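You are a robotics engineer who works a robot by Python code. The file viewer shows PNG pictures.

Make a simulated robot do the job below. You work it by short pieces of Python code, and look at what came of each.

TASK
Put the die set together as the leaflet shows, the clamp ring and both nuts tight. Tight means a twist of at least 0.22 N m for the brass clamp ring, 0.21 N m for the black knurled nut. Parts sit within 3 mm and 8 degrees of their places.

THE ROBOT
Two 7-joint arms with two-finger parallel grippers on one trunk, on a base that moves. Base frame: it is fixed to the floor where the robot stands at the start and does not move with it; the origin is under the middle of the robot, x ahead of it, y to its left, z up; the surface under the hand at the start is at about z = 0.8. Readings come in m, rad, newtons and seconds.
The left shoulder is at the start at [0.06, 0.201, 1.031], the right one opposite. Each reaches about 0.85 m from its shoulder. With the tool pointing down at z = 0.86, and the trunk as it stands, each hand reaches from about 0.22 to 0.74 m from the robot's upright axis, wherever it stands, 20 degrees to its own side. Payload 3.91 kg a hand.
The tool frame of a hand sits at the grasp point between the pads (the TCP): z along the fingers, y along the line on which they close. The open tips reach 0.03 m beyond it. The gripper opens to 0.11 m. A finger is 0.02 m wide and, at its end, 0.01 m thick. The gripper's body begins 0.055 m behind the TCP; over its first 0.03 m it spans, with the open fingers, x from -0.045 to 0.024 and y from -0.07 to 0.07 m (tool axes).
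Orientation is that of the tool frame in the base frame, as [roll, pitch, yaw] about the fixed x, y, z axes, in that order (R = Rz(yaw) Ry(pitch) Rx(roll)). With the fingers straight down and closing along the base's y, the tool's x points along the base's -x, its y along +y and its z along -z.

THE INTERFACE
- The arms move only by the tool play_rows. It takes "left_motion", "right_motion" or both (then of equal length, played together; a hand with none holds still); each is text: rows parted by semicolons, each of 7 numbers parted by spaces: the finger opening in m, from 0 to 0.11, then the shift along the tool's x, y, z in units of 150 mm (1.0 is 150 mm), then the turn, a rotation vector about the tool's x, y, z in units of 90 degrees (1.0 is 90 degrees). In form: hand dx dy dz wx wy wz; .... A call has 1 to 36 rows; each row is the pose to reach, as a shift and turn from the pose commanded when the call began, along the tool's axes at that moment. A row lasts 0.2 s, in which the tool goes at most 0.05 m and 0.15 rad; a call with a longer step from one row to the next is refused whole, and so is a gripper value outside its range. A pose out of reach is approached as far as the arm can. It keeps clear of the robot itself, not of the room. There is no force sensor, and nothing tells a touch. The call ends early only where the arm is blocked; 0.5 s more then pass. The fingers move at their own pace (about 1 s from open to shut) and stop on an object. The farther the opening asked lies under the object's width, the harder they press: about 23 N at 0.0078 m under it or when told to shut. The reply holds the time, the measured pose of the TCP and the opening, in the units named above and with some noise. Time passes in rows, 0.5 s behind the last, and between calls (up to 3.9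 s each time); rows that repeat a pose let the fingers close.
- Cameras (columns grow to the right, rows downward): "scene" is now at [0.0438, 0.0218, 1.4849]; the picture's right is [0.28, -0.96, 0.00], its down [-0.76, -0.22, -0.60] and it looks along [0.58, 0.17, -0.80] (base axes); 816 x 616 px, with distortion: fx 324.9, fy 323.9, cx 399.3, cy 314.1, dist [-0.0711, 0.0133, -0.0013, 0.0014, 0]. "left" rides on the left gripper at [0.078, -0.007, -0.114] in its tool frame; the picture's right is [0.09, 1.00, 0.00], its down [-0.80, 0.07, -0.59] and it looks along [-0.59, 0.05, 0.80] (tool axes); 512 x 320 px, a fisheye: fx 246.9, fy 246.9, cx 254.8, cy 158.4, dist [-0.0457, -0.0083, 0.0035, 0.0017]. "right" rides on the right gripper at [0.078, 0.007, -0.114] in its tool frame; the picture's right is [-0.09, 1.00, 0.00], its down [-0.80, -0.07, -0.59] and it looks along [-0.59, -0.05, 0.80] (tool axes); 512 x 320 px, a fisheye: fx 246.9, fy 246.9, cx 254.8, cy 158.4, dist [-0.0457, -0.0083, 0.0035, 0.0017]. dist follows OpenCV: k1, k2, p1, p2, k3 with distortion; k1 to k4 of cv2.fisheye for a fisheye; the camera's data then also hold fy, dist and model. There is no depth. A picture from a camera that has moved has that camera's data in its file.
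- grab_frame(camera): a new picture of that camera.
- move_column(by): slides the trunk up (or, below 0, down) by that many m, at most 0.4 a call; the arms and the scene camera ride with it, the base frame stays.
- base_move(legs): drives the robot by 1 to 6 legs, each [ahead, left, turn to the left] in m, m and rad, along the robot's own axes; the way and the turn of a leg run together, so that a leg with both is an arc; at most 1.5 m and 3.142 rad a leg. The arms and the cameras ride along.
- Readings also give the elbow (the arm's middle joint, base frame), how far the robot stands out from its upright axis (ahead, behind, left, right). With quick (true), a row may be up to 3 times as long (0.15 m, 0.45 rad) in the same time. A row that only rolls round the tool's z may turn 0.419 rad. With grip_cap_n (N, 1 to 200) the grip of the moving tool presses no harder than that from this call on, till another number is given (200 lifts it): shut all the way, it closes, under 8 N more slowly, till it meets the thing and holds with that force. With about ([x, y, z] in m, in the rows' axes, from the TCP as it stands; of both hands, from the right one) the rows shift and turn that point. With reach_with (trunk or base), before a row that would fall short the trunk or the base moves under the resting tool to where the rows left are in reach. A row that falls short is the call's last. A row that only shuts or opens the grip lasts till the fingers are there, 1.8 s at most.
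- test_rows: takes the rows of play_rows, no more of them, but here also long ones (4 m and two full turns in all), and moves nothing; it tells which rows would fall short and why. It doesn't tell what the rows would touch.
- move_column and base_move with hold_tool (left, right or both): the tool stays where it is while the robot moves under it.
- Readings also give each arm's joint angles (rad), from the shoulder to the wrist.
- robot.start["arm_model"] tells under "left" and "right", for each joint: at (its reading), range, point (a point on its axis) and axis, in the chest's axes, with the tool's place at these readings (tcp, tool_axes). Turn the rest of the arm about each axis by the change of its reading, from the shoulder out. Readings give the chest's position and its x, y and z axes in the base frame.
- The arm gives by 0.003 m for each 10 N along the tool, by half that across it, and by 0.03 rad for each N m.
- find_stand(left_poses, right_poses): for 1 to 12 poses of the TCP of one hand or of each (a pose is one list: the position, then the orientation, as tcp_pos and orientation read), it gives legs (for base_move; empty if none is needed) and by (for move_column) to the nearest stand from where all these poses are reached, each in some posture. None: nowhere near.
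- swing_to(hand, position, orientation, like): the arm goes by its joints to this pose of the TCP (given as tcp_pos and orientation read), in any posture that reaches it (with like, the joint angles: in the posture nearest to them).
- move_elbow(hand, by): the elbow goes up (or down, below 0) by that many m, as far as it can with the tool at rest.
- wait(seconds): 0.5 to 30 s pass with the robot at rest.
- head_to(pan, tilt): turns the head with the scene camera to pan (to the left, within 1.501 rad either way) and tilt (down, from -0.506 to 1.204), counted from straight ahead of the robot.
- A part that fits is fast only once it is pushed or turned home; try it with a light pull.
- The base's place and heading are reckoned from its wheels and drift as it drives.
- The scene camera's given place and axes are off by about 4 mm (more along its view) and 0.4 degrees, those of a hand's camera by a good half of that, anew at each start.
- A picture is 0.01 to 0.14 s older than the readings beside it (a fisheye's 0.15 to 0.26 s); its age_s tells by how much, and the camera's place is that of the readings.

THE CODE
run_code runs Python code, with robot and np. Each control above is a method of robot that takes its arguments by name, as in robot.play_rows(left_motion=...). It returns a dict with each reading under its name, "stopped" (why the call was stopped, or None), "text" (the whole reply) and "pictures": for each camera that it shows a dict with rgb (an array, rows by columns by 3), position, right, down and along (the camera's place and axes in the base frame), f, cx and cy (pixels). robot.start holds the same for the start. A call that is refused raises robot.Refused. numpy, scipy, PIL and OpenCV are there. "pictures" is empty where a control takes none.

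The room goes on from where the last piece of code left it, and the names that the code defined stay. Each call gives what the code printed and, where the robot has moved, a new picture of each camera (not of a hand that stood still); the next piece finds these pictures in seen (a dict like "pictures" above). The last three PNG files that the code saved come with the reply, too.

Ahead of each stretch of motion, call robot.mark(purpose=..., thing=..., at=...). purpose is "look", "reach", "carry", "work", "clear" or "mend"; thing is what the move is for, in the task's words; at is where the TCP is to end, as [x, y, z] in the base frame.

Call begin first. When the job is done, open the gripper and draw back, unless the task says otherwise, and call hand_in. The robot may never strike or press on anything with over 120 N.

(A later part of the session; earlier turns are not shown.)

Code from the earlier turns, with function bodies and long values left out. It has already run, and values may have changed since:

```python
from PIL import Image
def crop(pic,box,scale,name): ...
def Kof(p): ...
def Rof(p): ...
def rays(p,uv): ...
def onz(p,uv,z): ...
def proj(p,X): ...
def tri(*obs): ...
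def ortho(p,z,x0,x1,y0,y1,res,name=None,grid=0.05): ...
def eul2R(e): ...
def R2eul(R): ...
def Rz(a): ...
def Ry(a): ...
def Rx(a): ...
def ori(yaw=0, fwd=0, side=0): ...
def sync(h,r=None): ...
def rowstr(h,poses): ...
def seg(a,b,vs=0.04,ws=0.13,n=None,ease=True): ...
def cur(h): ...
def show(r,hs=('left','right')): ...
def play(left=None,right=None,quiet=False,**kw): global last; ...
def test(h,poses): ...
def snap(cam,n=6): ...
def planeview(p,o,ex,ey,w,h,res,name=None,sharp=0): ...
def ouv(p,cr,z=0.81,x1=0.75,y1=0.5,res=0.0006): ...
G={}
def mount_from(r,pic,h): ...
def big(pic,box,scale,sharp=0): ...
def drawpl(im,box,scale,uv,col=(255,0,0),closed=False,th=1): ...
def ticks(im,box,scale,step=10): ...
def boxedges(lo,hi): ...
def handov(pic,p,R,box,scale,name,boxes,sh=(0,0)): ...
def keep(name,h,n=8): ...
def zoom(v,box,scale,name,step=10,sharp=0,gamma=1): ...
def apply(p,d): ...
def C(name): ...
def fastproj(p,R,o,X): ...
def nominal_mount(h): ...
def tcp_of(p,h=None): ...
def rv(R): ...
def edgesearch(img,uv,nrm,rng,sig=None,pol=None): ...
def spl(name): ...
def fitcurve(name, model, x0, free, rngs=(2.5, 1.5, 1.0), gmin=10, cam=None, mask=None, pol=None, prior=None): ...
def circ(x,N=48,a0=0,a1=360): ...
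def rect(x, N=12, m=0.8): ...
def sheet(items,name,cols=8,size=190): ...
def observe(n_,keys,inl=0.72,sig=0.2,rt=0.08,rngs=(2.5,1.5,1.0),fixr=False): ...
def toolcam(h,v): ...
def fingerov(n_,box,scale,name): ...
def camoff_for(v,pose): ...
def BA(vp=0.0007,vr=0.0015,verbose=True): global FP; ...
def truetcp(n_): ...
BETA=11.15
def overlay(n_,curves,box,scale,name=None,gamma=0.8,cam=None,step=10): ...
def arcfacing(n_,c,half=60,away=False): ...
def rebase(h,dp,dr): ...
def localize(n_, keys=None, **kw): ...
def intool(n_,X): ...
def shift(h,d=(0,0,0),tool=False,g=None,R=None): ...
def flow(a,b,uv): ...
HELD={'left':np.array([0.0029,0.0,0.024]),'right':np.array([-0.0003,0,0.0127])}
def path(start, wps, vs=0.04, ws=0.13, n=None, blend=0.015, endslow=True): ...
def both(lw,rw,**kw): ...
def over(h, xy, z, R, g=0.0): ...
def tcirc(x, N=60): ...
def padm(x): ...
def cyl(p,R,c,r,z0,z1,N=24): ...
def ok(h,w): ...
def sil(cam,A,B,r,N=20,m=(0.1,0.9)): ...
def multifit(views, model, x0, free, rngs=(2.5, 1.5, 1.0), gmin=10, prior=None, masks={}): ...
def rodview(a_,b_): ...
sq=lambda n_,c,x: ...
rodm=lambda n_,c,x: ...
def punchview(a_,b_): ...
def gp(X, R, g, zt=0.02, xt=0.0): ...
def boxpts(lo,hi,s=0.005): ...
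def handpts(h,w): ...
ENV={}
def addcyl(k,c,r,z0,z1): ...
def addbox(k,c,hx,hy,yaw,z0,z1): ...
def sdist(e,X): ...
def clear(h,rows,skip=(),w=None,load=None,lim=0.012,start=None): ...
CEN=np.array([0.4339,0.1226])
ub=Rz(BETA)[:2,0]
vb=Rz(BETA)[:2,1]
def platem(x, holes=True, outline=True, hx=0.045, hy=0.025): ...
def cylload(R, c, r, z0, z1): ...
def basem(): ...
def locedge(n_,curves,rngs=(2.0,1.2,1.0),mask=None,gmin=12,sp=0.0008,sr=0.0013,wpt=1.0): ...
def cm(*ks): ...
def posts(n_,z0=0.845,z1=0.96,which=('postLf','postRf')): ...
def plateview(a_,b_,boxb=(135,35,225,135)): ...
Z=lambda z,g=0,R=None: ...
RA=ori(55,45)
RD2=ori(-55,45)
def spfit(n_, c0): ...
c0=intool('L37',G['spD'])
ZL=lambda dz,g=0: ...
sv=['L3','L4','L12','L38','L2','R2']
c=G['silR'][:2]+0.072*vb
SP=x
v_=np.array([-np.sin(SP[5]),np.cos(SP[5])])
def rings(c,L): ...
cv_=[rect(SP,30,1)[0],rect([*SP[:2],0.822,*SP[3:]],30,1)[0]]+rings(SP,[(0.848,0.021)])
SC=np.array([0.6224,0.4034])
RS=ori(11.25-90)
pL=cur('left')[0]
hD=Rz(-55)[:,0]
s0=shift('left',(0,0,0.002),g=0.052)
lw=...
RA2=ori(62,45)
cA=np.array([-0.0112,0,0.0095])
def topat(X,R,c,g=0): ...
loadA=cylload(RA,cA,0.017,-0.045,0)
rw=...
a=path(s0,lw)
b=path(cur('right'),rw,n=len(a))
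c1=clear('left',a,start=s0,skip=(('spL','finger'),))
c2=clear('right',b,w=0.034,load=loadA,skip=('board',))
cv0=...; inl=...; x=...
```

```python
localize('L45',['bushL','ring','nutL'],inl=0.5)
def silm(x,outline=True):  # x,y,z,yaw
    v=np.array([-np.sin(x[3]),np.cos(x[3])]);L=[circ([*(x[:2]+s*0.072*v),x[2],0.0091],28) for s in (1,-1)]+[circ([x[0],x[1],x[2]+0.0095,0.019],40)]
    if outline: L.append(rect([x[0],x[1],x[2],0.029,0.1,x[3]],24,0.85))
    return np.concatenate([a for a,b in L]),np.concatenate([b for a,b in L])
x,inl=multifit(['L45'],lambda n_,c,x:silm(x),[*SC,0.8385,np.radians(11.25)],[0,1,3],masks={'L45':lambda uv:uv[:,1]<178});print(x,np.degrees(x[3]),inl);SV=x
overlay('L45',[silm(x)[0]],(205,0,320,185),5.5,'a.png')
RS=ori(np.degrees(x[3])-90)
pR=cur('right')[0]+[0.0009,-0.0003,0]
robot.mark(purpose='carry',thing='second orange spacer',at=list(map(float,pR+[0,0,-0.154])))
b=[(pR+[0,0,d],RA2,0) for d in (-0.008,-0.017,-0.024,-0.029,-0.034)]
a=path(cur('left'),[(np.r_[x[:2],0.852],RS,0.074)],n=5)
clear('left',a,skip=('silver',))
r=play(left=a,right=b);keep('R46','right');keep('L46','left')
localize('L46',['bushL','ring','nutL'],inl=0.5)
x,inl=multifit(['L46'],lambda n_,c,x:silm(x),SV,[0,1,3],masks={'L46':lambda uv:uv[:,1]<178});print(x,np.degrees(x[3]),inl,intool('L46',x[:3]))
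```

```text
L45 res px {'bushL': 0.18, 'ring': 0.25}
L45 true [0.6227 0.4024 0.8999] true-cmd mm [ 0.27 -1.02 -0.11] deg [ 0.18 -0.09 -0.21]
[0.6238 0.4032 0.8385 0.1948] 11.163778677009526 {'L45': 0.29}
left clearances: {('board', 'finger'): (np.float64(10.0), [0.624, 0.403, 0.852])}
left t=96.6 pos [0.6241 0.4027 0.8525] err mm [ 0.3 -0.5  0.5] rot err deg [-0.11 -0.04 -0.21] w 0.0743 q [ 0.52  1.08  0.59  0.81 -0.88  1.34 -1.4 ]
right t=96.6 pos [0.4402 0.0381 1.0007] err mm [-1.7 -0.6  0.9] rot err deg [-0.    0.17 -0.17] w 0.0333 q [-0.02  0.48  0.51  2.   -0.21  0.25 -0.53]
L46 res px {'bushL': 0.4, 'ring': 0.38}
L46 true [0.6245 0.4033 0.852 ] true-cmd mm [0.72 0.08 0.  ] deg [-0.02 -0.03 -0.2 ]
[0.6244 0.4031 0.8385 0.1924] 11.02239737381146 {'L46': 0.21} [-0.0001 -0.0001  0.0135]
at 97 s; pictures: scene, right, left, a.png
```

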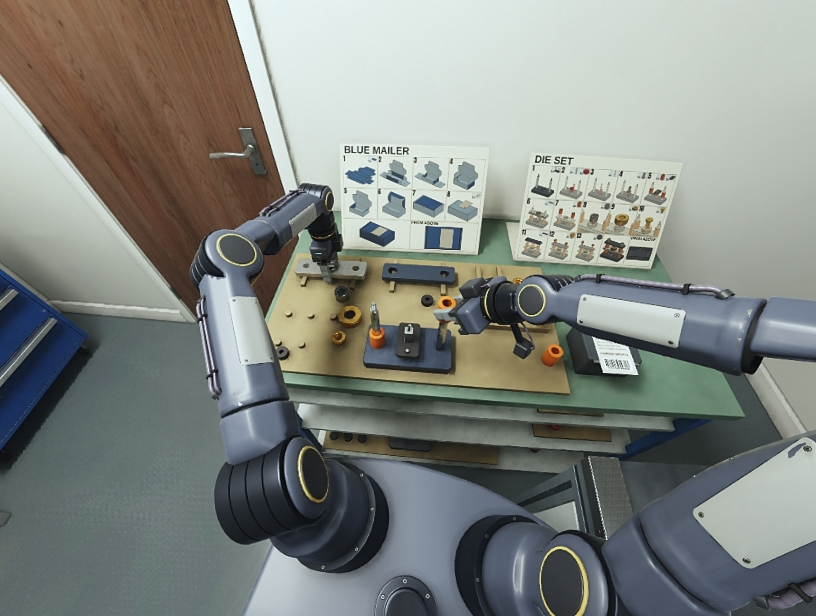

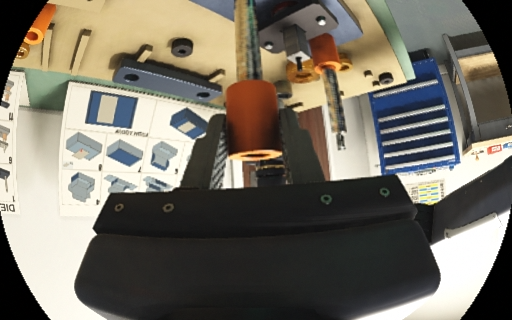

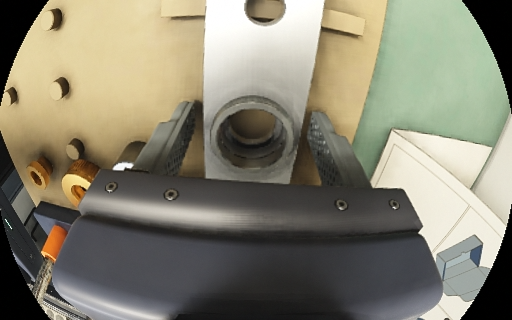

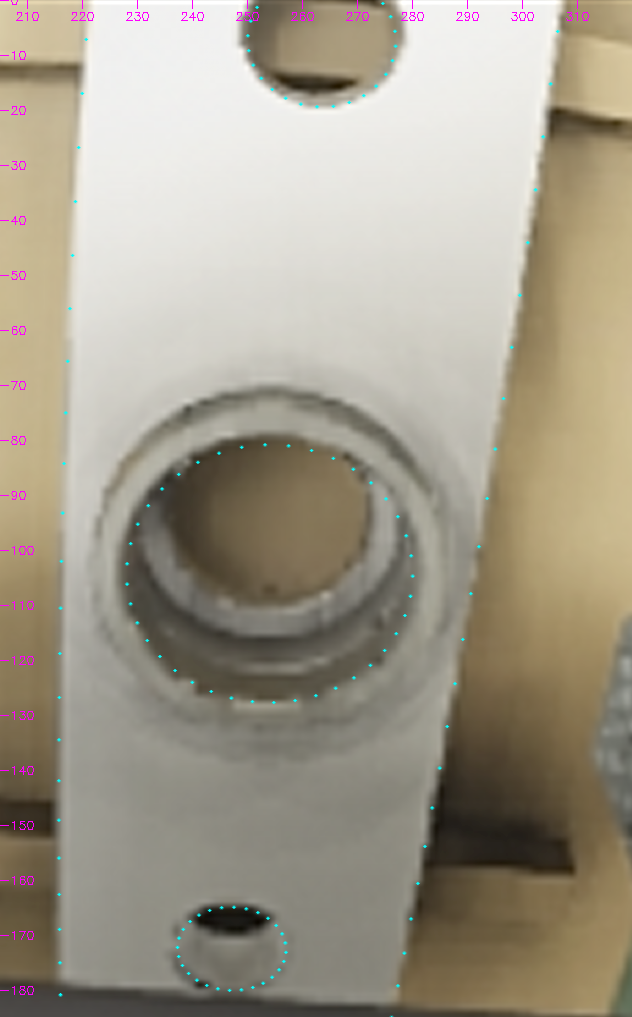

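```python
pR=cur('right')[0]
b=path(cur('right'),[(np.r_[pR[:2],0.8785],RA2,0)],vs=0.024)
clear('right',b,w=0.034,skip=(('postR','finger'),('postRs','finger')))
r=play(right=b,left=[shift('left',g=0.0)]*len(b))
keep('R47','right');keep('L47','left')
localize('L47',['bushL','ring','nutL'],inl=0.5)
mk={'L47':lambda uv:uv[:,1]<178}
x,inl=multifit(['L47'],lambda n_,c,x:silm(x),SV,[0,1,3],masks=mk);print(x,np.degrees(x[3]),inl,intool('L47',x[:3]))
v=np.array([-np.sin(x[3]),np.cos(x[3])])
xh,inl=multifit(['L47'],lambda n_,c,x:circ(x,60),[*(x[:2]+0.072*v),0.8385,0.0091],[0,1,3]);print('hole',xh,inl,intool('L47',xh[:3]))
xb,inl=multifit(['L45','L46'],lambda n_,c,x:circ(x,60),[*SV[:2],0.848,0.0195],[0,1,2,3],rngs=(1.5,1));print('boss in',xb,inl)
a_=overlay('L47',[silm(x)[0],circ(xh)[0]],(195,0,335,185),5);b_=overlay('R47',[circ([*G['postRf'],0.017])[0]],(190,0,330,185),5,gamma=0.6);Image.fromarray(np.hstack([a_,b_])).save('a.png')
```

```text
right clearances: {}
left t=98.3 pos [0.6239 0.4029 0.8526] err mm [ 0.1 -0.3  0.6] rot err deg [-0.13  0.07 -0.21] w 0.0582 q [ 0.52  1.08  0.59  0.81 -0.88  1.34 -1.4 ]
right t=98.3 pos [0.4414 0.0388 0.8798] err mm [-0.5  0.1  1.3] rot err deg [-0.02  0.13  0.02] w 0.0333 q [-0.04  0.76  0.34  2.08 -0.31 -0.1  -0.59]
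L47 res px {'bushL': 0.29, 'ring': 0.37}
L47 true [0.6244 0.4035 0.8521] true-cmd mm [0.61 0.35 0.09] deg [-0.04  0.08 -0.19]
[0.6248 0.4033 0.8385 0.1961] 11.234834534704031 {'L47': 0.18} [-0.0003  0.0004  0.0136]
hole [0.6106 0.4752 0.8385 0.0101] {'L47': 0.55} [0.0729 0.0001 0.0136]
boss in [0.623  0.4063 0.8535 0.0192] {'L45': 0.57, 'L46': 0.55}
at 98 s; pictures: scene, right, left, a.png
```

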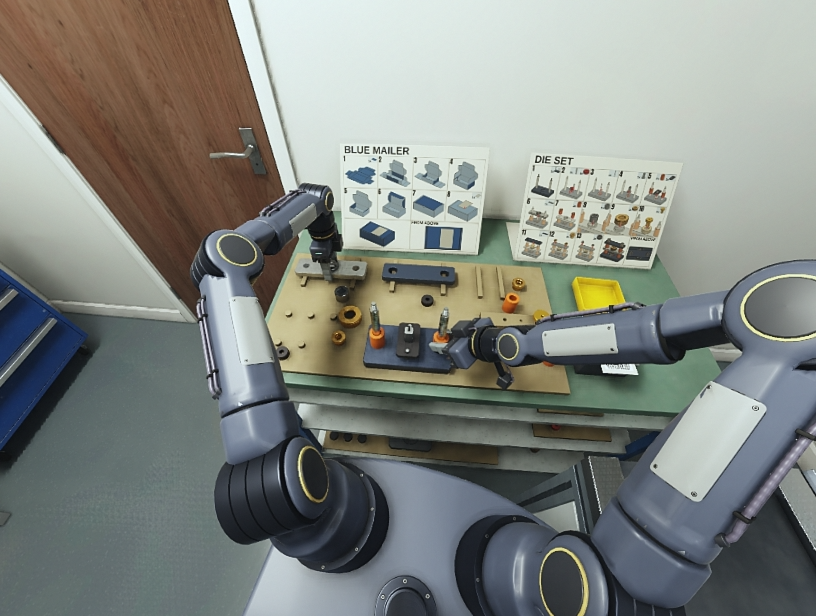

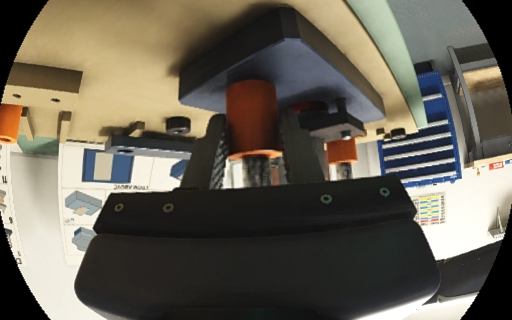

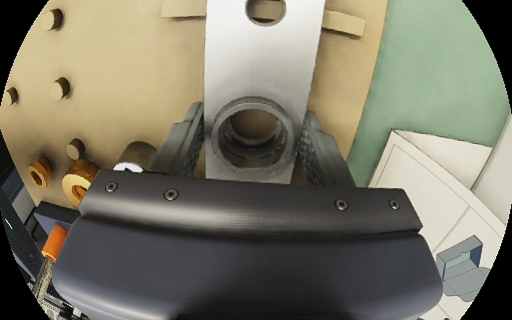

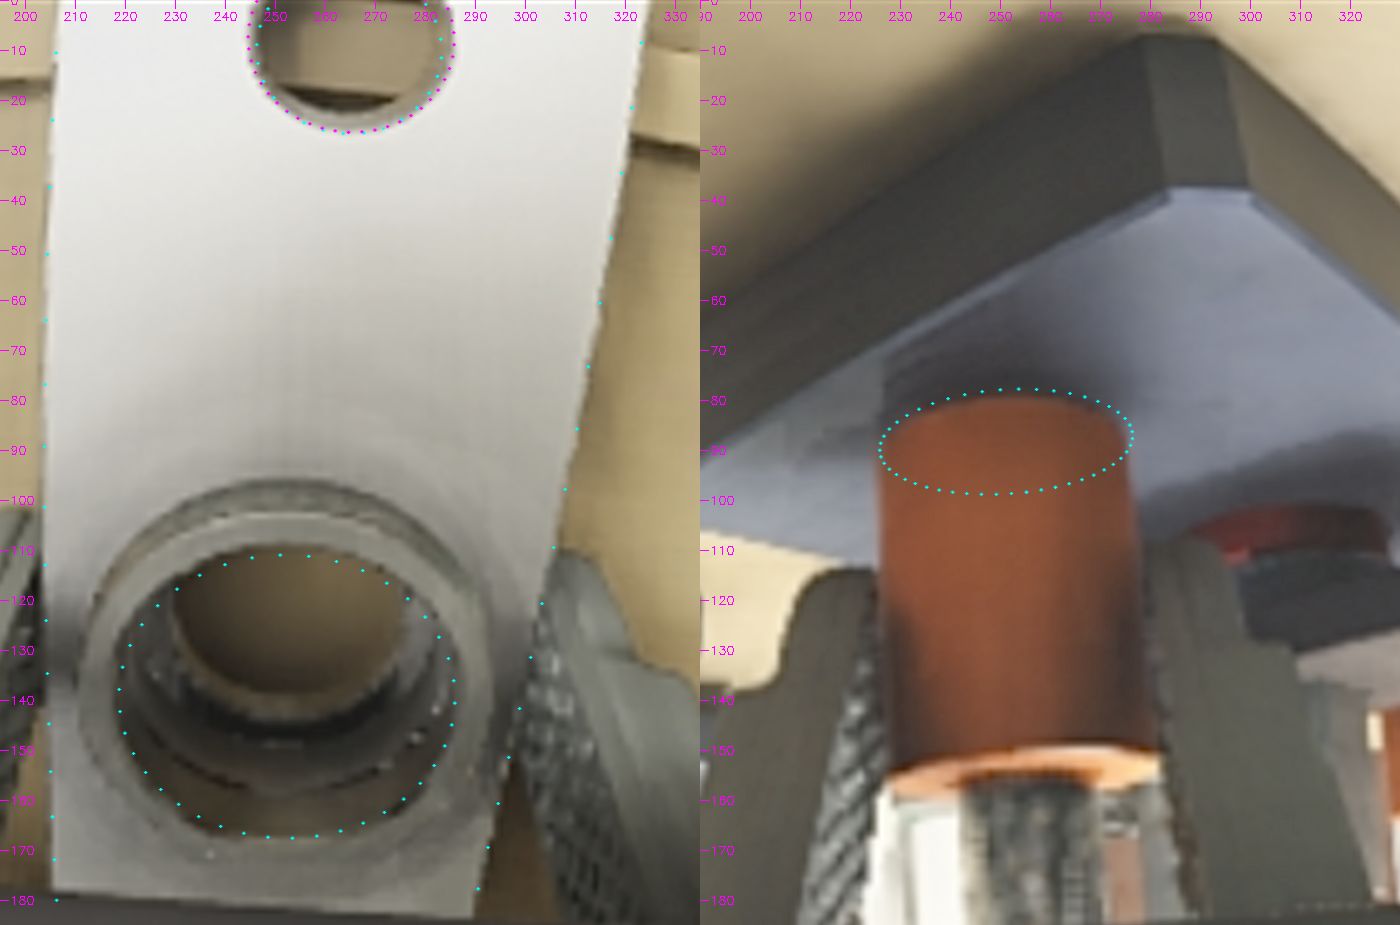

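```python
addcyl('spR',G['postRf'],0.017,0.836,0.881);ENV.pop('silver');ENV.pop('boss')
HELD['left']=np.array([0.0006,0,0.0136]);loadS=boxpts((-0.1,-0.029,0.0136),(0.1,0.029,0.029))
pR=cur('right')[0];hA2=Rz(62)[:,0];s0=shift('right',(0,0,0.002),g=0.052)
rw=[(pR-0.04*hA2+[0,0,0.03],RA2,0.052),(np.array([0.45,-0.06,0.965]),ori(35,20),0.056),(np.array([0.48,-0.09,1.0]),ori(BETA),0.056)]
RS2=ori(BETA-90);pL=cur('left')[0]
lw=[(np.r_[pL[:2],0.92],RS,0),(np.array([0.54,0.30,1.04]),RS2,0),over('left',CEN,1.04,RS2),over('left',CEN,1.022,RS2)]
a=path(cur('left'),lw,vs=0.03);b=path(s0,rw)
c1=clear('left',a,w=0.058,load=loadS,skip=('board',));c2=clear('right',b,start=s0,skip=(('spR','finger'),));ok('right',rw)
print(len(a),len(b))
if min(c1,c2)>0.004:
    robot.mark(purpose='clear',thing='second orange spacer',at=list(map(float,rw[0][0])))
    r=play(right=[shift('right',(0,0,0.002)),s0],quiet=True)
    robot.mark(purpose='carry',thing='silver die plate',at=list(map(float,lw[-1][0])))
    r=play(left=a[:5],right=b[:5]);keep('L48','left');print(flow('L47','L48',[(250,103),(215,135),(290,135),(265,24)]))
```

```text
left clearances: {('postLs', 'load'): (np.float64(10.0), [0.434, 0.122, 1.022]), ('postRs', 'load'): (np.float64(10.0), [0.434, 0.122, 1.022])}
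right clearances: {}
17 12
left t=100.7 pos [0.5927 0.3622 0.9665] err mm [ 1.  -1.4  0.5] rot err deg [-0.15  0.18 -0.26] w 0.0582 q [ 0.48  0.82  0.62  0.99 -0.79  1.46 -1.3 ]
right t=100.7 pos [ 0.4424 -0.038   0.9465] err mm [1.6 0.4 0.7] rot err deg [0.08 0.22 0.15] w 0.0564 q [-0.38  0.44 -0.02  2.04 -0.25  0.35 -0.24]
[[-21.5371  11.3276]
 [  0.3571   0.4154]
 [ -0.6371   3.8149]
 [-15.8435 -42.2984]]
at 101 s; pictures: scene, right, left
```

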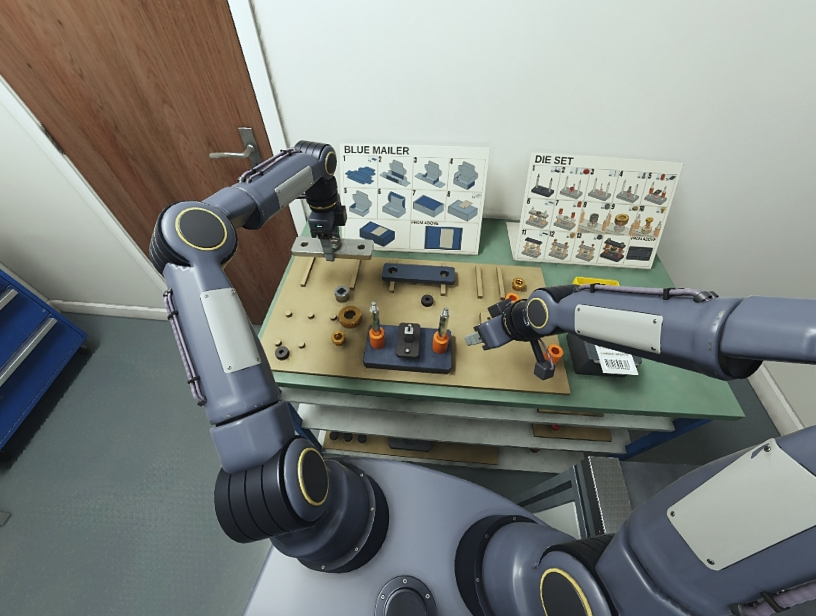

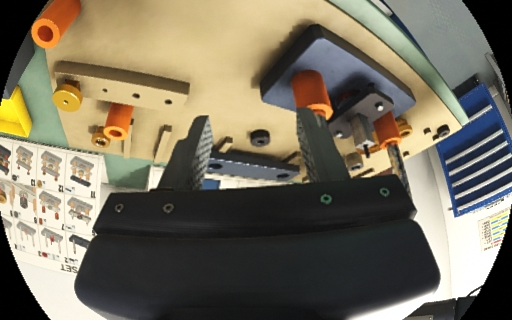

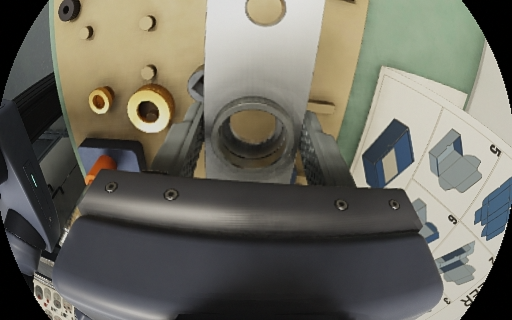

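```python
r=play(left=a[5:],right=b[5:]);keep('L49','left');keep('R49','right')
localize('R49',['spC','nutR','upunch','spB'],inl=0.5);locedge('R49',[basem()]+cm('spC','nutR'))
locedge('L49',[basem()]+cm('nutR','topR','spC'),mask=lambda uv:(uv[:,0]<200)|(uv[:,0]>325))
def silview(a_,b_,boxb=(330,40,500,185)):
    p,R=truetcp(a_);c=p+R@HELD['left'];yaw=np.arctan2(R[1,1],R[0,1])
    st_=np.concatenate([np.r_[circ([*G[k][:2],0.983,0.004],20)[0],circ([*G[k][:2],0.962,0.008],24)[0]] for k in ('postLf','postRf')])
    cv_=[silm(np.r_[c,yaw])[0],st_,basem()[0]]
    a=overlay(a_,cv_,(195,0,335,145),5.5,gamma=0.8);b=overlay(b_,cv_,boxb,5,gamma=0.8)
    H=max(a.shape[0],b.shape[0]);Image.fromarray(np.hstack([np.pad(i,((0,H-i.shape[0]),(0,0),(0,0))) for i in (a,b)])).save('a.png')
    for s,k in ((1,'postLf'),(-1,'postRf')): print(k,'hole-post mm (board axes)',np.round((c+s*0.072*R[:,0]+R[:,2]*0.0155-np.r_[G[k][:2],0.983])@Rz(BETA)*1e3,2))
silview('L49','R49')
```

```text
left t=103.6 pos [0.4342 0.1223 1.0221] err mm [0.2 0.3 0.1] rot err deg [-0.13  0.07 -0.25] w 0.0582 q [ 0.21  0.49  0.78  1.7  -0.65  1.34 -0.6 ]
right t=103.6 pos [ 0.4814 -0.0906  0.9993] err mm [ 1.4 -0.6 -0.7] rot err deg [-0.19 -0.1   0.29] w 0.0564 q [-0.58  0.58 -0.3   1.54 -0.19  1.16  0.21]
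R49 res px {'spC': 0.14, 'nutR': 0.11, 'spB': 0.03}
R49 true [ 0.481  -0.0904  1.0002] true-cmd mm [ 0.97 -0.42  0.2 ] deg [-0.22 -0.11  0.21]
R49 edges 145/224 true [ 0.4804 -0.0905  1.0006] true-cmd mm [ 0.45 -0.46  0.6 ] deg [-0.22 -0.11  0.31]
L49 edges 51/256 true [0.4342 0.1205 1.023 ] true-cmd mm [ 0.21 -1.51  0.98] deg [-0.16  0.13 -0.26]
postLf hole-post mm (board axes) [ 0.17 -1.59 10.71]
postRf hole-post mm (board axes) [-0.49 -1.59 11.05]
at 104 s; pictures: scene, right, left, a.png
```

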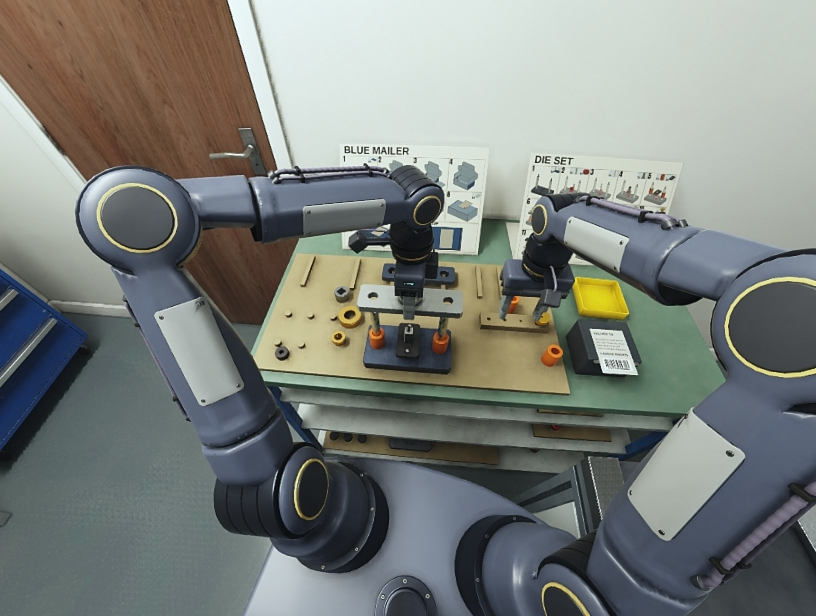

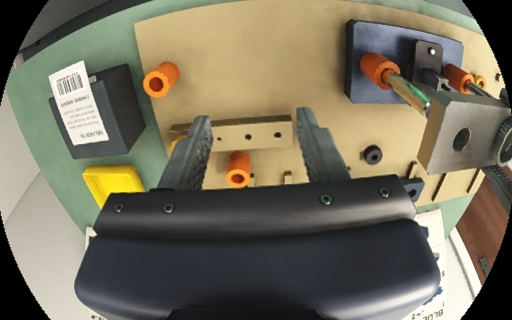

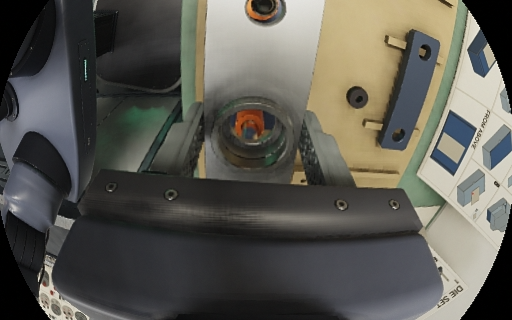

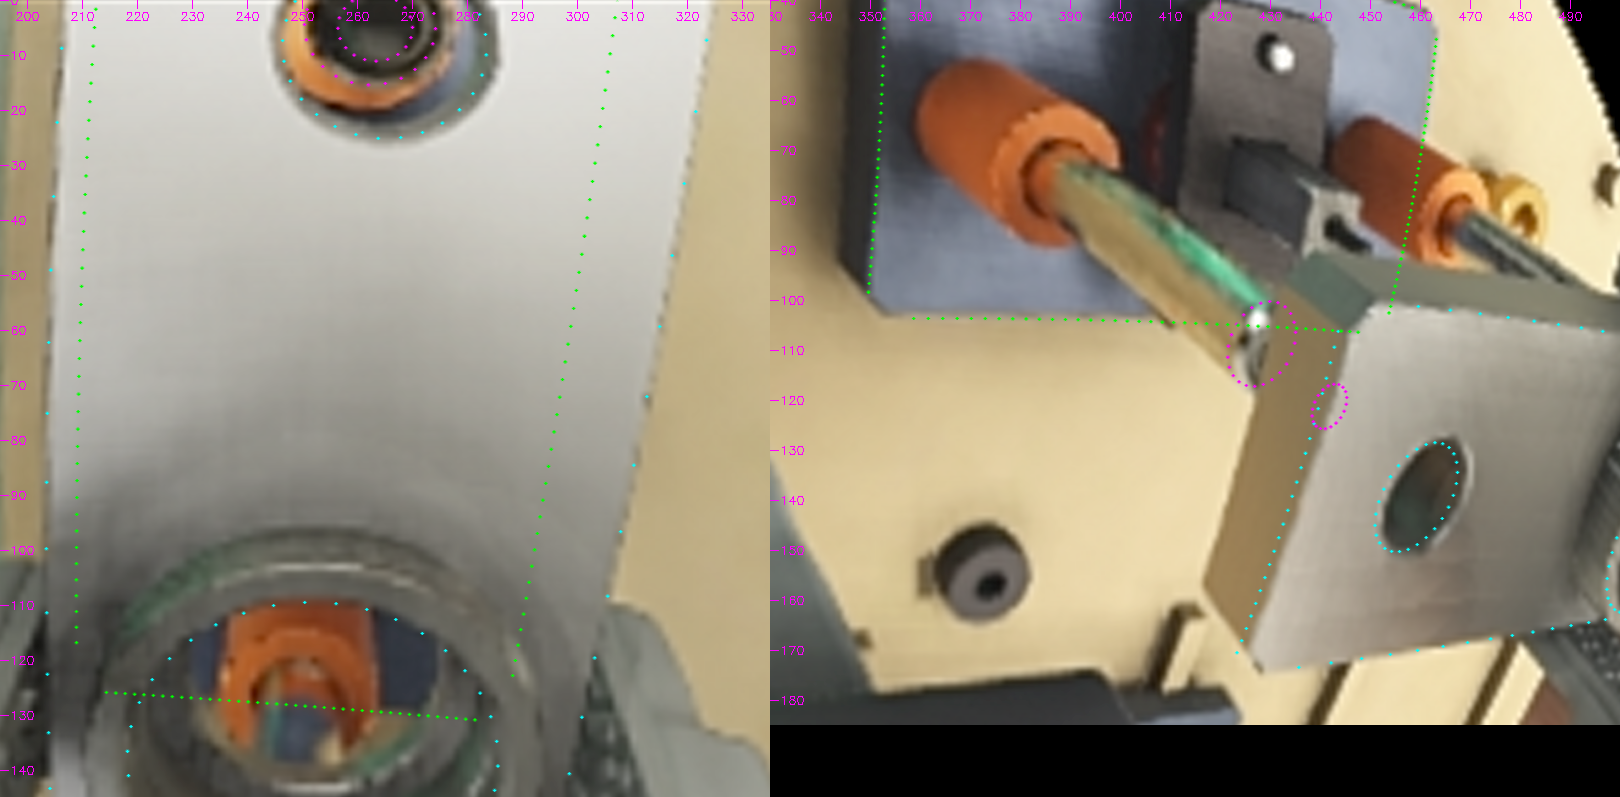

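```python
p=cur('left')[0]+np.r_[0.0008*vb+0.0003*ub,0];RS3=ori(BETA-90+0.15)
Z=lambda z,g=0,R=None:(np.r_[p[:2],z],RS3 if R is None else R,g)
r=play(left=[Z(z) for z in (1.016,1.007,0.999,0.995)]);keep('L50','left');keep('R50','right')
locedge('R50',[basem()]+cm('spC','nutR'));locedge('L50',[basem()]+cm('nutR','topR','spC'),mask=lambda uv:(uv[:,0]<200)|(uv[:,0]>325))
silview('L50','R50')
a_=overlay('L50',[],(235,0,295,40),12,gamma=0.7,step=5);b_=overlay('R50',[],(415,100,475,140),12,gamma=0.7,step=5);Image.fromarray(np.hstack([a_,b_])).save('b.png')
```

```text
left t=104.8 pos [0.4349 0.1228 0.9961] err mm [ 0.7 -0.1  1.1] rot err deg [-0.13  0.07 -0.4 ] w 0.0582 q [ 0.22  0.52  0.75  1.75 -0.69  1.27 -0.58]
R50 edges 133/224 true [ 0.4803 -0.0904  1.0008] true-cmd mm [ 0.29 -0.43  0.79] deg [-0.21 -0.11  0.29]
L50 edges 40/256 true [0.4338 0.1223 0.9957] true-cmd mm [-0.39 -0.52  0.68] deg [-0.15  0.15 -0.36]
postLf hole-post mm (board axes) [ -0.01   0.3  -16.56]
postRf hole-post mm (board axes) [ -0.54   0.31 -16.27]
at 105 s; pictures: scene, left, a.png, b.png
```

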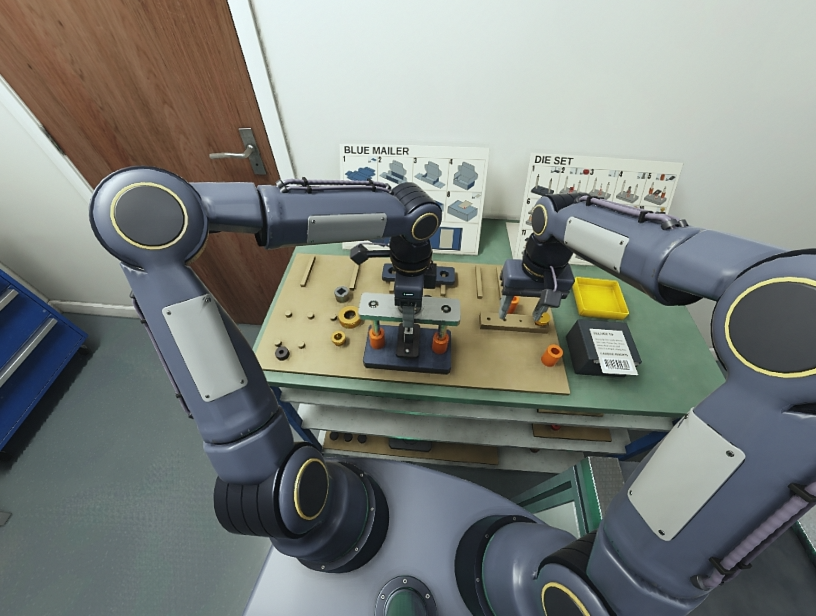

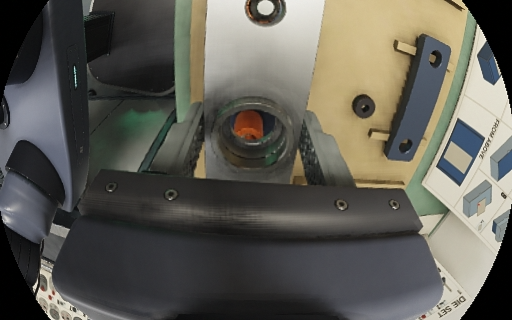

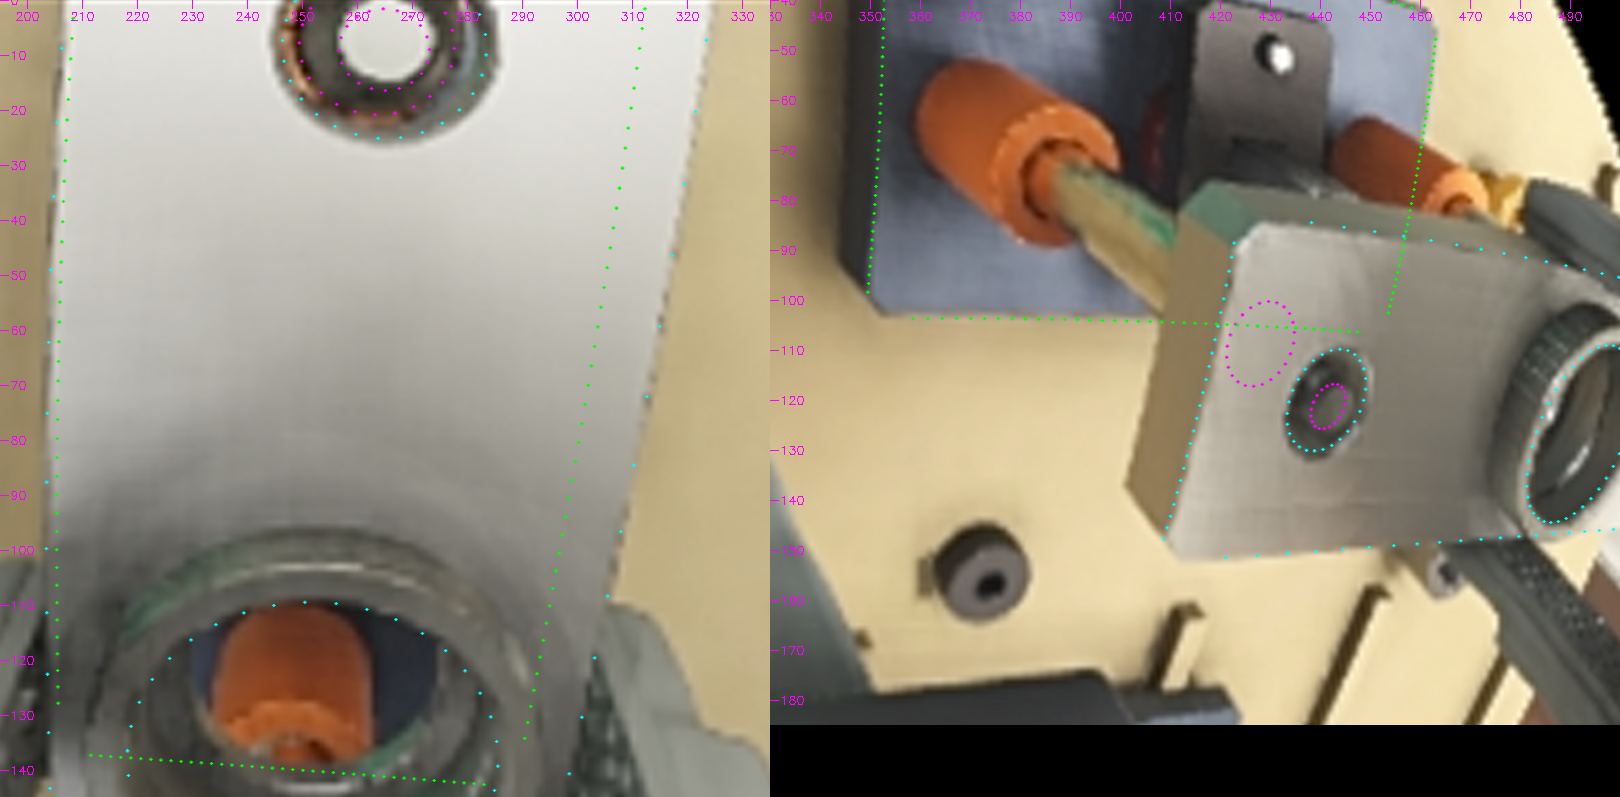

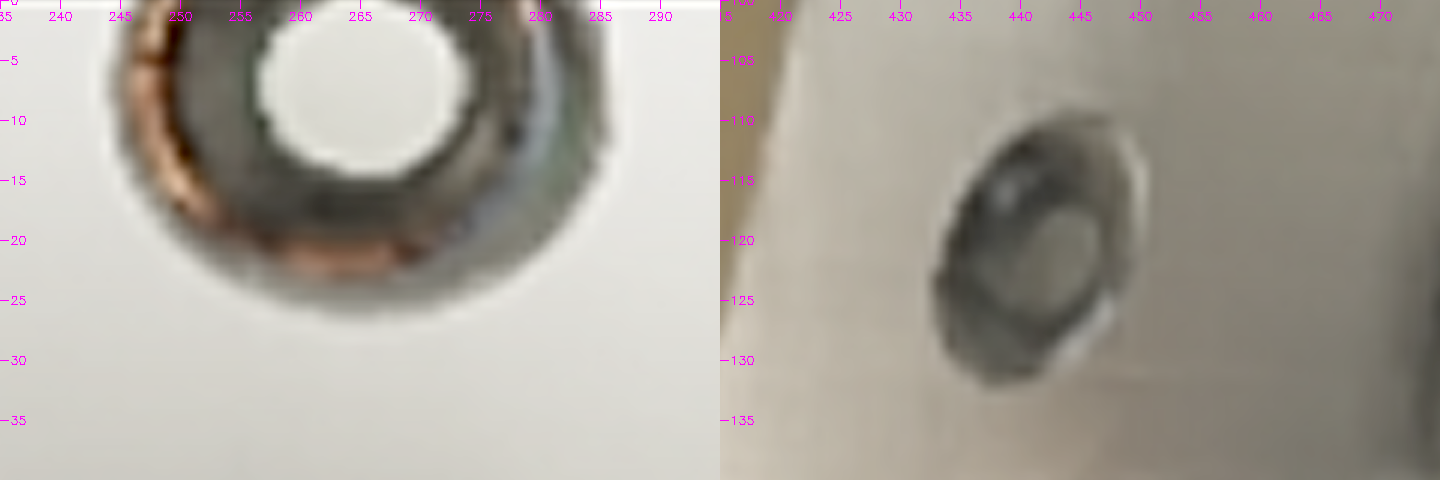

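```python
p=p+np.r_[0.0002*ub,0]
robot.mark(purpose='carry',thing='silver die plate',at=[float(p[0]),float(p[1]),0.910])
r=play(left=[Z(z) for z in (0.992,0.988,0.984)])
if r['left_tcp_pos'][2]-0.984<0.0028:
    r=play(left=path(cur('left'),[Z(0.9085)],vs=0.016))
keep('L51','left');keep('R51','right')
locedge('R51',[basem()]+cm('spC','nutR'));locedge('L51',cm('nutR','topR'),mask=lambda uv:(uv[:,0]<200)|(uv[:,0]>325));silview('L51','R51',(330,10,500,155))
```

```text
left t=105.7 pos [0.4336 0.1239 0.9845] err mm [-0.8  1.   0.5] rot err deg [-0.15  0.18 -0.4 ] w 0.0582 q [ 0.22  0.53  0.74  1.77 -0.7   1.24 -0.57]
left t=107.4 pos [0.4349 0.1234 0.9097] err mm [0.5 0.5 1.2] rot err deg [-0.13  0.07 -0.23] w 0.0582 q [ 0.23  0.66  0.67  1.86 -0.85  1.07 -0.48]
R51 edges 136/224 true [ 0.4802 -0.0905  1.0004] true-cmd mm [ 0.23 -0.52  0.43] deg [-0.23 -0.1   0.31]
L51 edges 43/64 true [0.4346 0.1219 0.9103] true-cmd mm [ 0.26 -1.    1.85] deg [-0.12  0.09 -0.28]
postLf hole-post mm (board axes) [   0.68   -0.28 -101.88]
postRf hole-post mm (board axes) [   0.35   -0.28 -101.63]
at 107 s; pictures: scene, left, a.png
```

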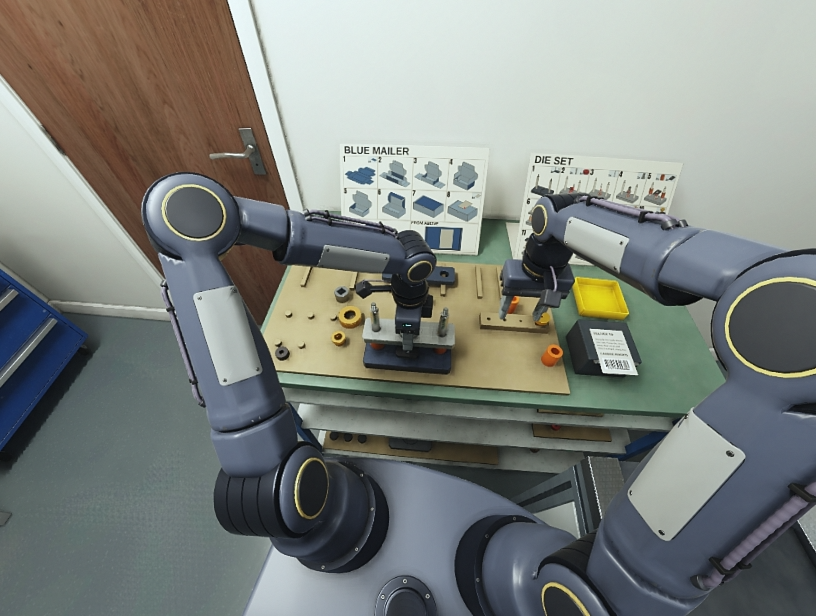

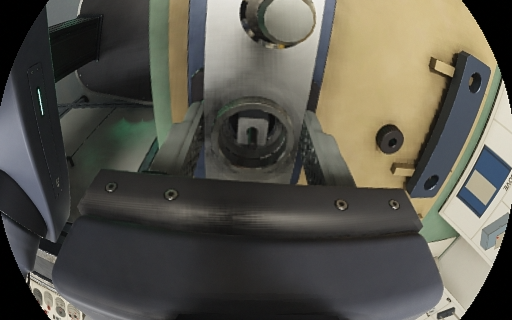

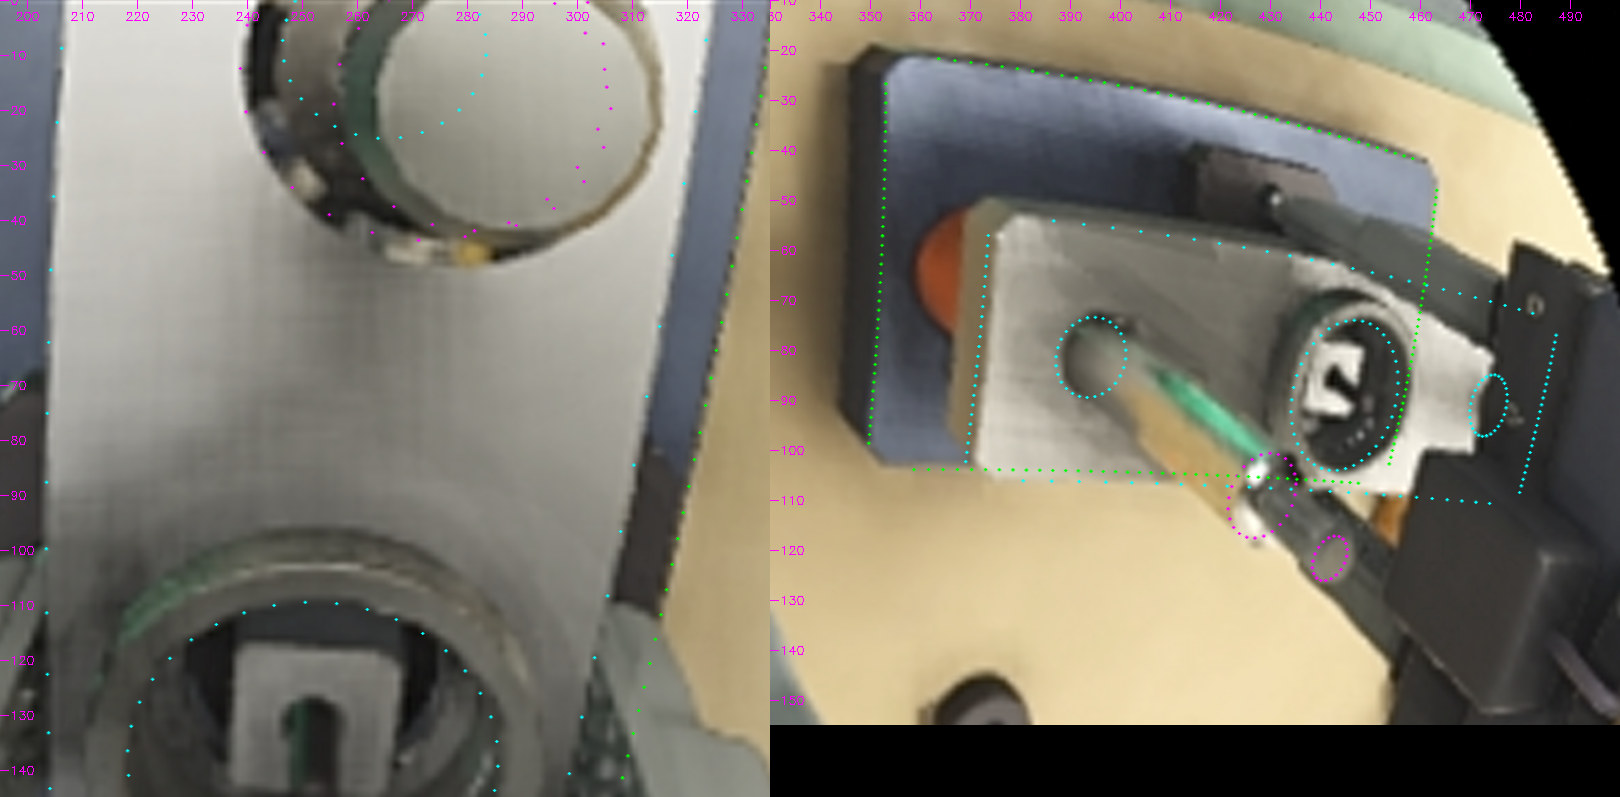

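```python
def diem(x,r=0.018,h=0.0098):
    a=circ([x[0],x[1],x[2],r],48);b=rect([x[0],x[1],x[2],h,h,x[3]],10,0.75);return np.r_[a[0],b[0]],np.r_[a[1],b[1]]
for y0 in (-40,-30):
    x,inl=multifit(['L3','L4'],lambda n_,c,x:diem(x,x[4],x[5]),[*G['die'],np.radians(y0),0.018,0.0098],[0,1,3,4,5]);print(x,np.degrees(x[3]),inl)
DI=x
overlay('L3',[diem(x,x[4],x[5])[0]],(335,0,405,65),9,'a.png')
addbox('silver',CEN,0.029,0.1,BETA,0.881,0.8965);addcyl('boss',CEN,0.0225,0.8965,0.907)
yd=np.degrees(DI[3]);RDp=ori(yd)
p=cur('left')[0];s0=shift('left',(0,0,0.001),g=0.074)
lw=[(np.r_[p[:2],0.985],RS3,0.074),(np.array([0.485,0.19,1.04]),ori(-65),0.066),(np.r_[DI[:2],0.97],RDp,0.058),(np.r_[DI[:2],0.89],RDp,0.058)]
RC=ori(45)
rw=[(np.r_[G['spC'][:2],0.94],RC,0.058),(np.r_[G['spC'][:2],0.905],RC,0.058)]
a=path(s0,lw);b=path(cur('right'),rw,n=len(a)-3)
c1=clear('left',a,start=s0,skip=(('silver','finger'),));c2=clear('right',b+[(np.r_[G['spC'][:2],0.866],RC,0.054)],skip=('spC',));ok('left',lw);ok('right',rw)
if min(c1,c2)>0.004:
    robot.mark(purpose='clear',thing='silver die plate',at=list(map(float,lw[0][0])))
    r=play(left=[s0[:2]+(0,),s0],quiet=True)
    robot.mark(purpose='reach',thing='third orange spacer and die insert',at=[*map(float,G['spC'][:2]),0.866])
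    r=play(left=a,right=b);keep('L52','left');keep('R52','right')
    localize('R52',['upunch','spB','nutR'],inl=0.5);fr=fitcurve('R52',circ,[*G['spC'],0.017],[0,1]);print(fr['x'],fr['inl'],G['spC'])
```

```text
[ 0.5461  0.3391  0.8379 -0.4565  0.0181  0.0101] -26.157816698680346 {'L3': 0.85, 'L4': 0.76}
[ 0.5461  0.3391  0.8379 -0.458   0.0181  0.0101] -26.2399069648898 {'L3': 0.85, 'L4': 0.77}
left clearances: {}
right clearances: {}
left t=111.3 pos [0.5456 0.3396 0.8915] err mm [-0.5  0.5  1.5] rot err deg [ 0.07  0.35 -0.09] w 0.0575 q [ 0.49  0.75  0.46  1.35 -0.73  1.15 -0.28]
right t=111.3 pos [ 0.4996 -0.2044  0.9058] err mm [-0.4 -0.1  0.8] rot err deg [ 0.02  0.11 -0.05] w 0.0573 q [-0.2   0.63 -0.21  1.64 -0.29  0.92 -0.57]
no features
R52 true [ 0.4995 -0.2042  0.9058] true-cmd mm [-0.46  0.19  0.79] deg [ 0.07  0.11 -0.01]
[ 0.4997 -0.2028  0.8561  0.017 ] 0.6666666666666666 [ 0.5    -0.2043  0.8561]
at 111 s; pictures: scene, right, left, a.png
```

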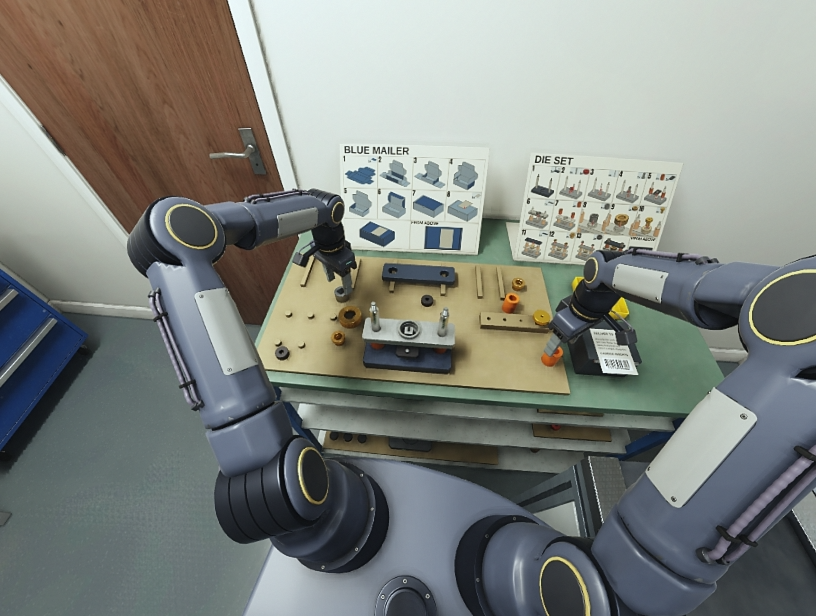

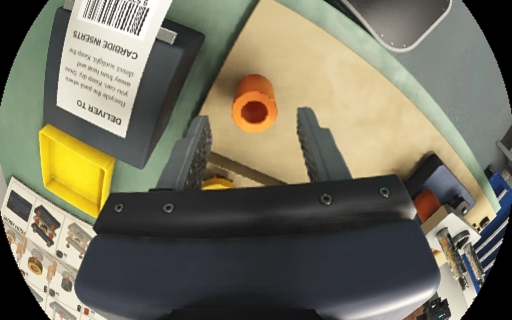

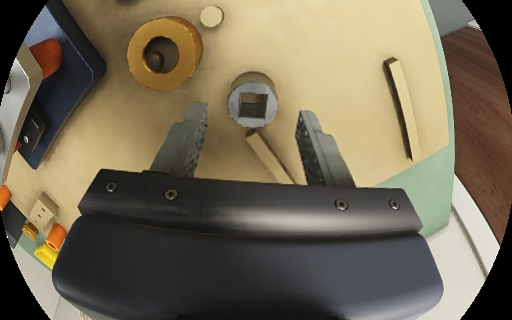

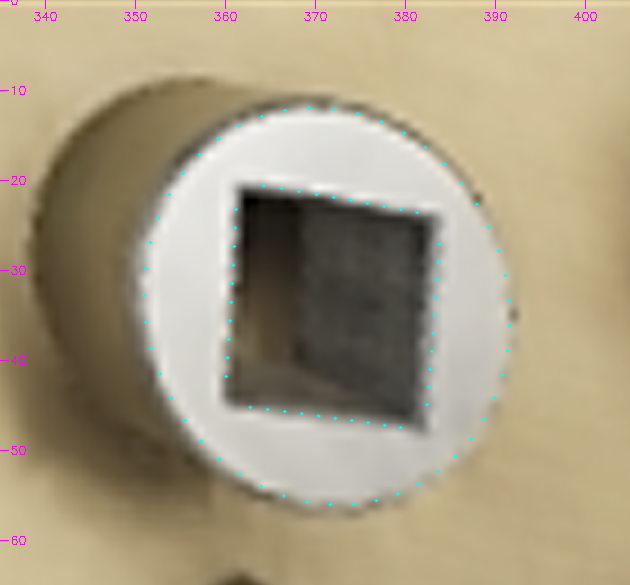

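```python
localize('L52',['ring'],inl=0.5)
x,inl=multifit(['L52'],lambda n_,c,x:diem(x,0.0181,0.0101),DI[:4],[0,1,3]);print(x,np.degrees(x[3]),inl)
gL=(np.r_[DI[:2],0.859],RDp,0.054);gR=(np.array([0.4999,-0.2036,0.866]),RC,0.052)
r=play(**both([gL],[gR],vs=0.025));keep('L53','left');keep('R53','right');localize('L53',['ring'],inl=0.5);localize('R53',[],inl=0.5)
x,inl=multifit(['L53'],lambda n_,c,x:diem(x,0.0181,0.0101),DI[:4],[0,1,3]);dL=intool('L53',x[:3]);print(x,np.degrees(x[3]),inl,dL)
fr=fitcurve('R53',circ,[0.4999,-0.2036,0.8561,0.017],[0,1]);dR=intool('R53',fr['x'][:3]);print(fr['x'],fr['inl'],dR)
if inl['L53']>0.4 and fr['inl']>0.4 and max(np.abs(dL[:2]).max(),np.abs(dR[:2]).max())<0.0025:
    r=play(left=[shift('left',g=0.0)],right=[shift('right',g=0.0)]);keep('L54','left');keep('R54','right');localize('L54',['ring'],inl=0.5);localize('R54',[])
    x,inl=multifit(['L54'],lambda n_,c,x:diem(x,0.0181,0.0101),DI[:4],[0,1,3]);dL=intool('L54',x[:3]);R=truetcp('L54')[1];print(x,np.degrees(x[3]),inl,dL,'rel yaw',np.degrees(x[3]-np.arctan2(-R[1,0],-R[0,0])))
    fr=fitcurve('R54',circ,[0.4999,-0.2036,0.8561,0.0088],[0,1,3]);dR=intool('R54',fr['x'][:3]);print(fr['x'],fr['inl'],dR)
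    a_=overlay('L54',[diem(x,0.0181,0.0101)[0]],(205,70,305,175),7);b_=overlay('R54',[circ(fr['x'])[0]],(205,70,305,175),7);Image.fromarray(np.hstack([a_,b_])).save('a.png')
```

```text
L52 res px {'ring': 0.06}
L52 true [0.5465 0.3392 0.8917] true-cmd mm [0.48 0.1  1.66] deg [ 0.04  0.25 -0.05]
[ 0.5469  0.3389  0.8379 -0.4695] -26.899402051754222 {'L52': 0.62}
left t=112.5 pos [0.5465 0.3382 0.8601] err mm [ 0.4 -0.9  1.1] rot err deg [ 0.03 -0.02 -0.09] w 0.0549 q [ 0.5   0.8   0.44  1.37 -0.76  1.08 -0.26]
right t=112.5 pos [ 0.4995 -0.2045  0.8666] err mm [-0.4 -0.9  0.6] rot err deg [ 0.02  0.27 -0.05] w 0.0525 q [-0.18  0.7  -0.21  1.66 -0.29  0.82 -0.57]
L53 res px {'ring': 0.05}
L53 true [0.5462 0.3384 0.86  ] true-cmd mm [ 0.15 -0.7   1.02] deg [ 0.07 -0.05 -0.08]
no features
R53 true [ 0.4998 -0.2047  0.8669] true-cmd mm [-0.09 -1.14  0.91] deg [ 0.    0.25 -0.05]
[ 0.5465  0.3386  0.8379 -0.4439] -25.43448531417936 {'L53': 0.6} [-0.0002  0.0003  0.0221]
[ 0.4993 -0.2045  0.8561  0.017 ] 0.6458333333333334 [0.0001 0.0005 0.0108]
left t=113.7 pos [0.5469 0.3387 0.8605] err mm [ 0.8 -0.4  1.5] rot err deg [ 0.08  0.09 -0.09] w 0.0373 q [ 0.5   0.8   0.43  1.37 -0.76  1.08 -0.26]
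right t=113.7 pos [ 0.4994 -0.2042  0.8668] err mm [-0.5 -0.6  0.8] rot err deg [ 0.02 -0.15  0.01] w 0.0333 q [-0.18  0.7  -0.21  1.66 -0.3   0.81 -0.56]
L54 res px {'ring': 0.08}
L54 true [0.5457 0.3394 0.86  ] true-cmd mm [-0.4   0.29  1.04] deg [ 0.08  0.1  -0.03]
no features
R54 true [ 0.4997 -0.2041  0.8672] true-cmd mm [-0.18 -0.54  1.2 ] deg [ 0.01 -0.12 -0.05]
[ 0.5471  0.3392  0.8379 -0.4862] -27.856577640645433 {'L54': 0.42} [-0.0015  0.0004  0.0222] rel yaw -1.5897437864280706
[ 0.4996 -0.2045  0.8561  0.0094] 0.5833333333333334 [ 0.0004 -0.0001  0.0111]
at 114 s; pictures: scene, right, left, a.png
```

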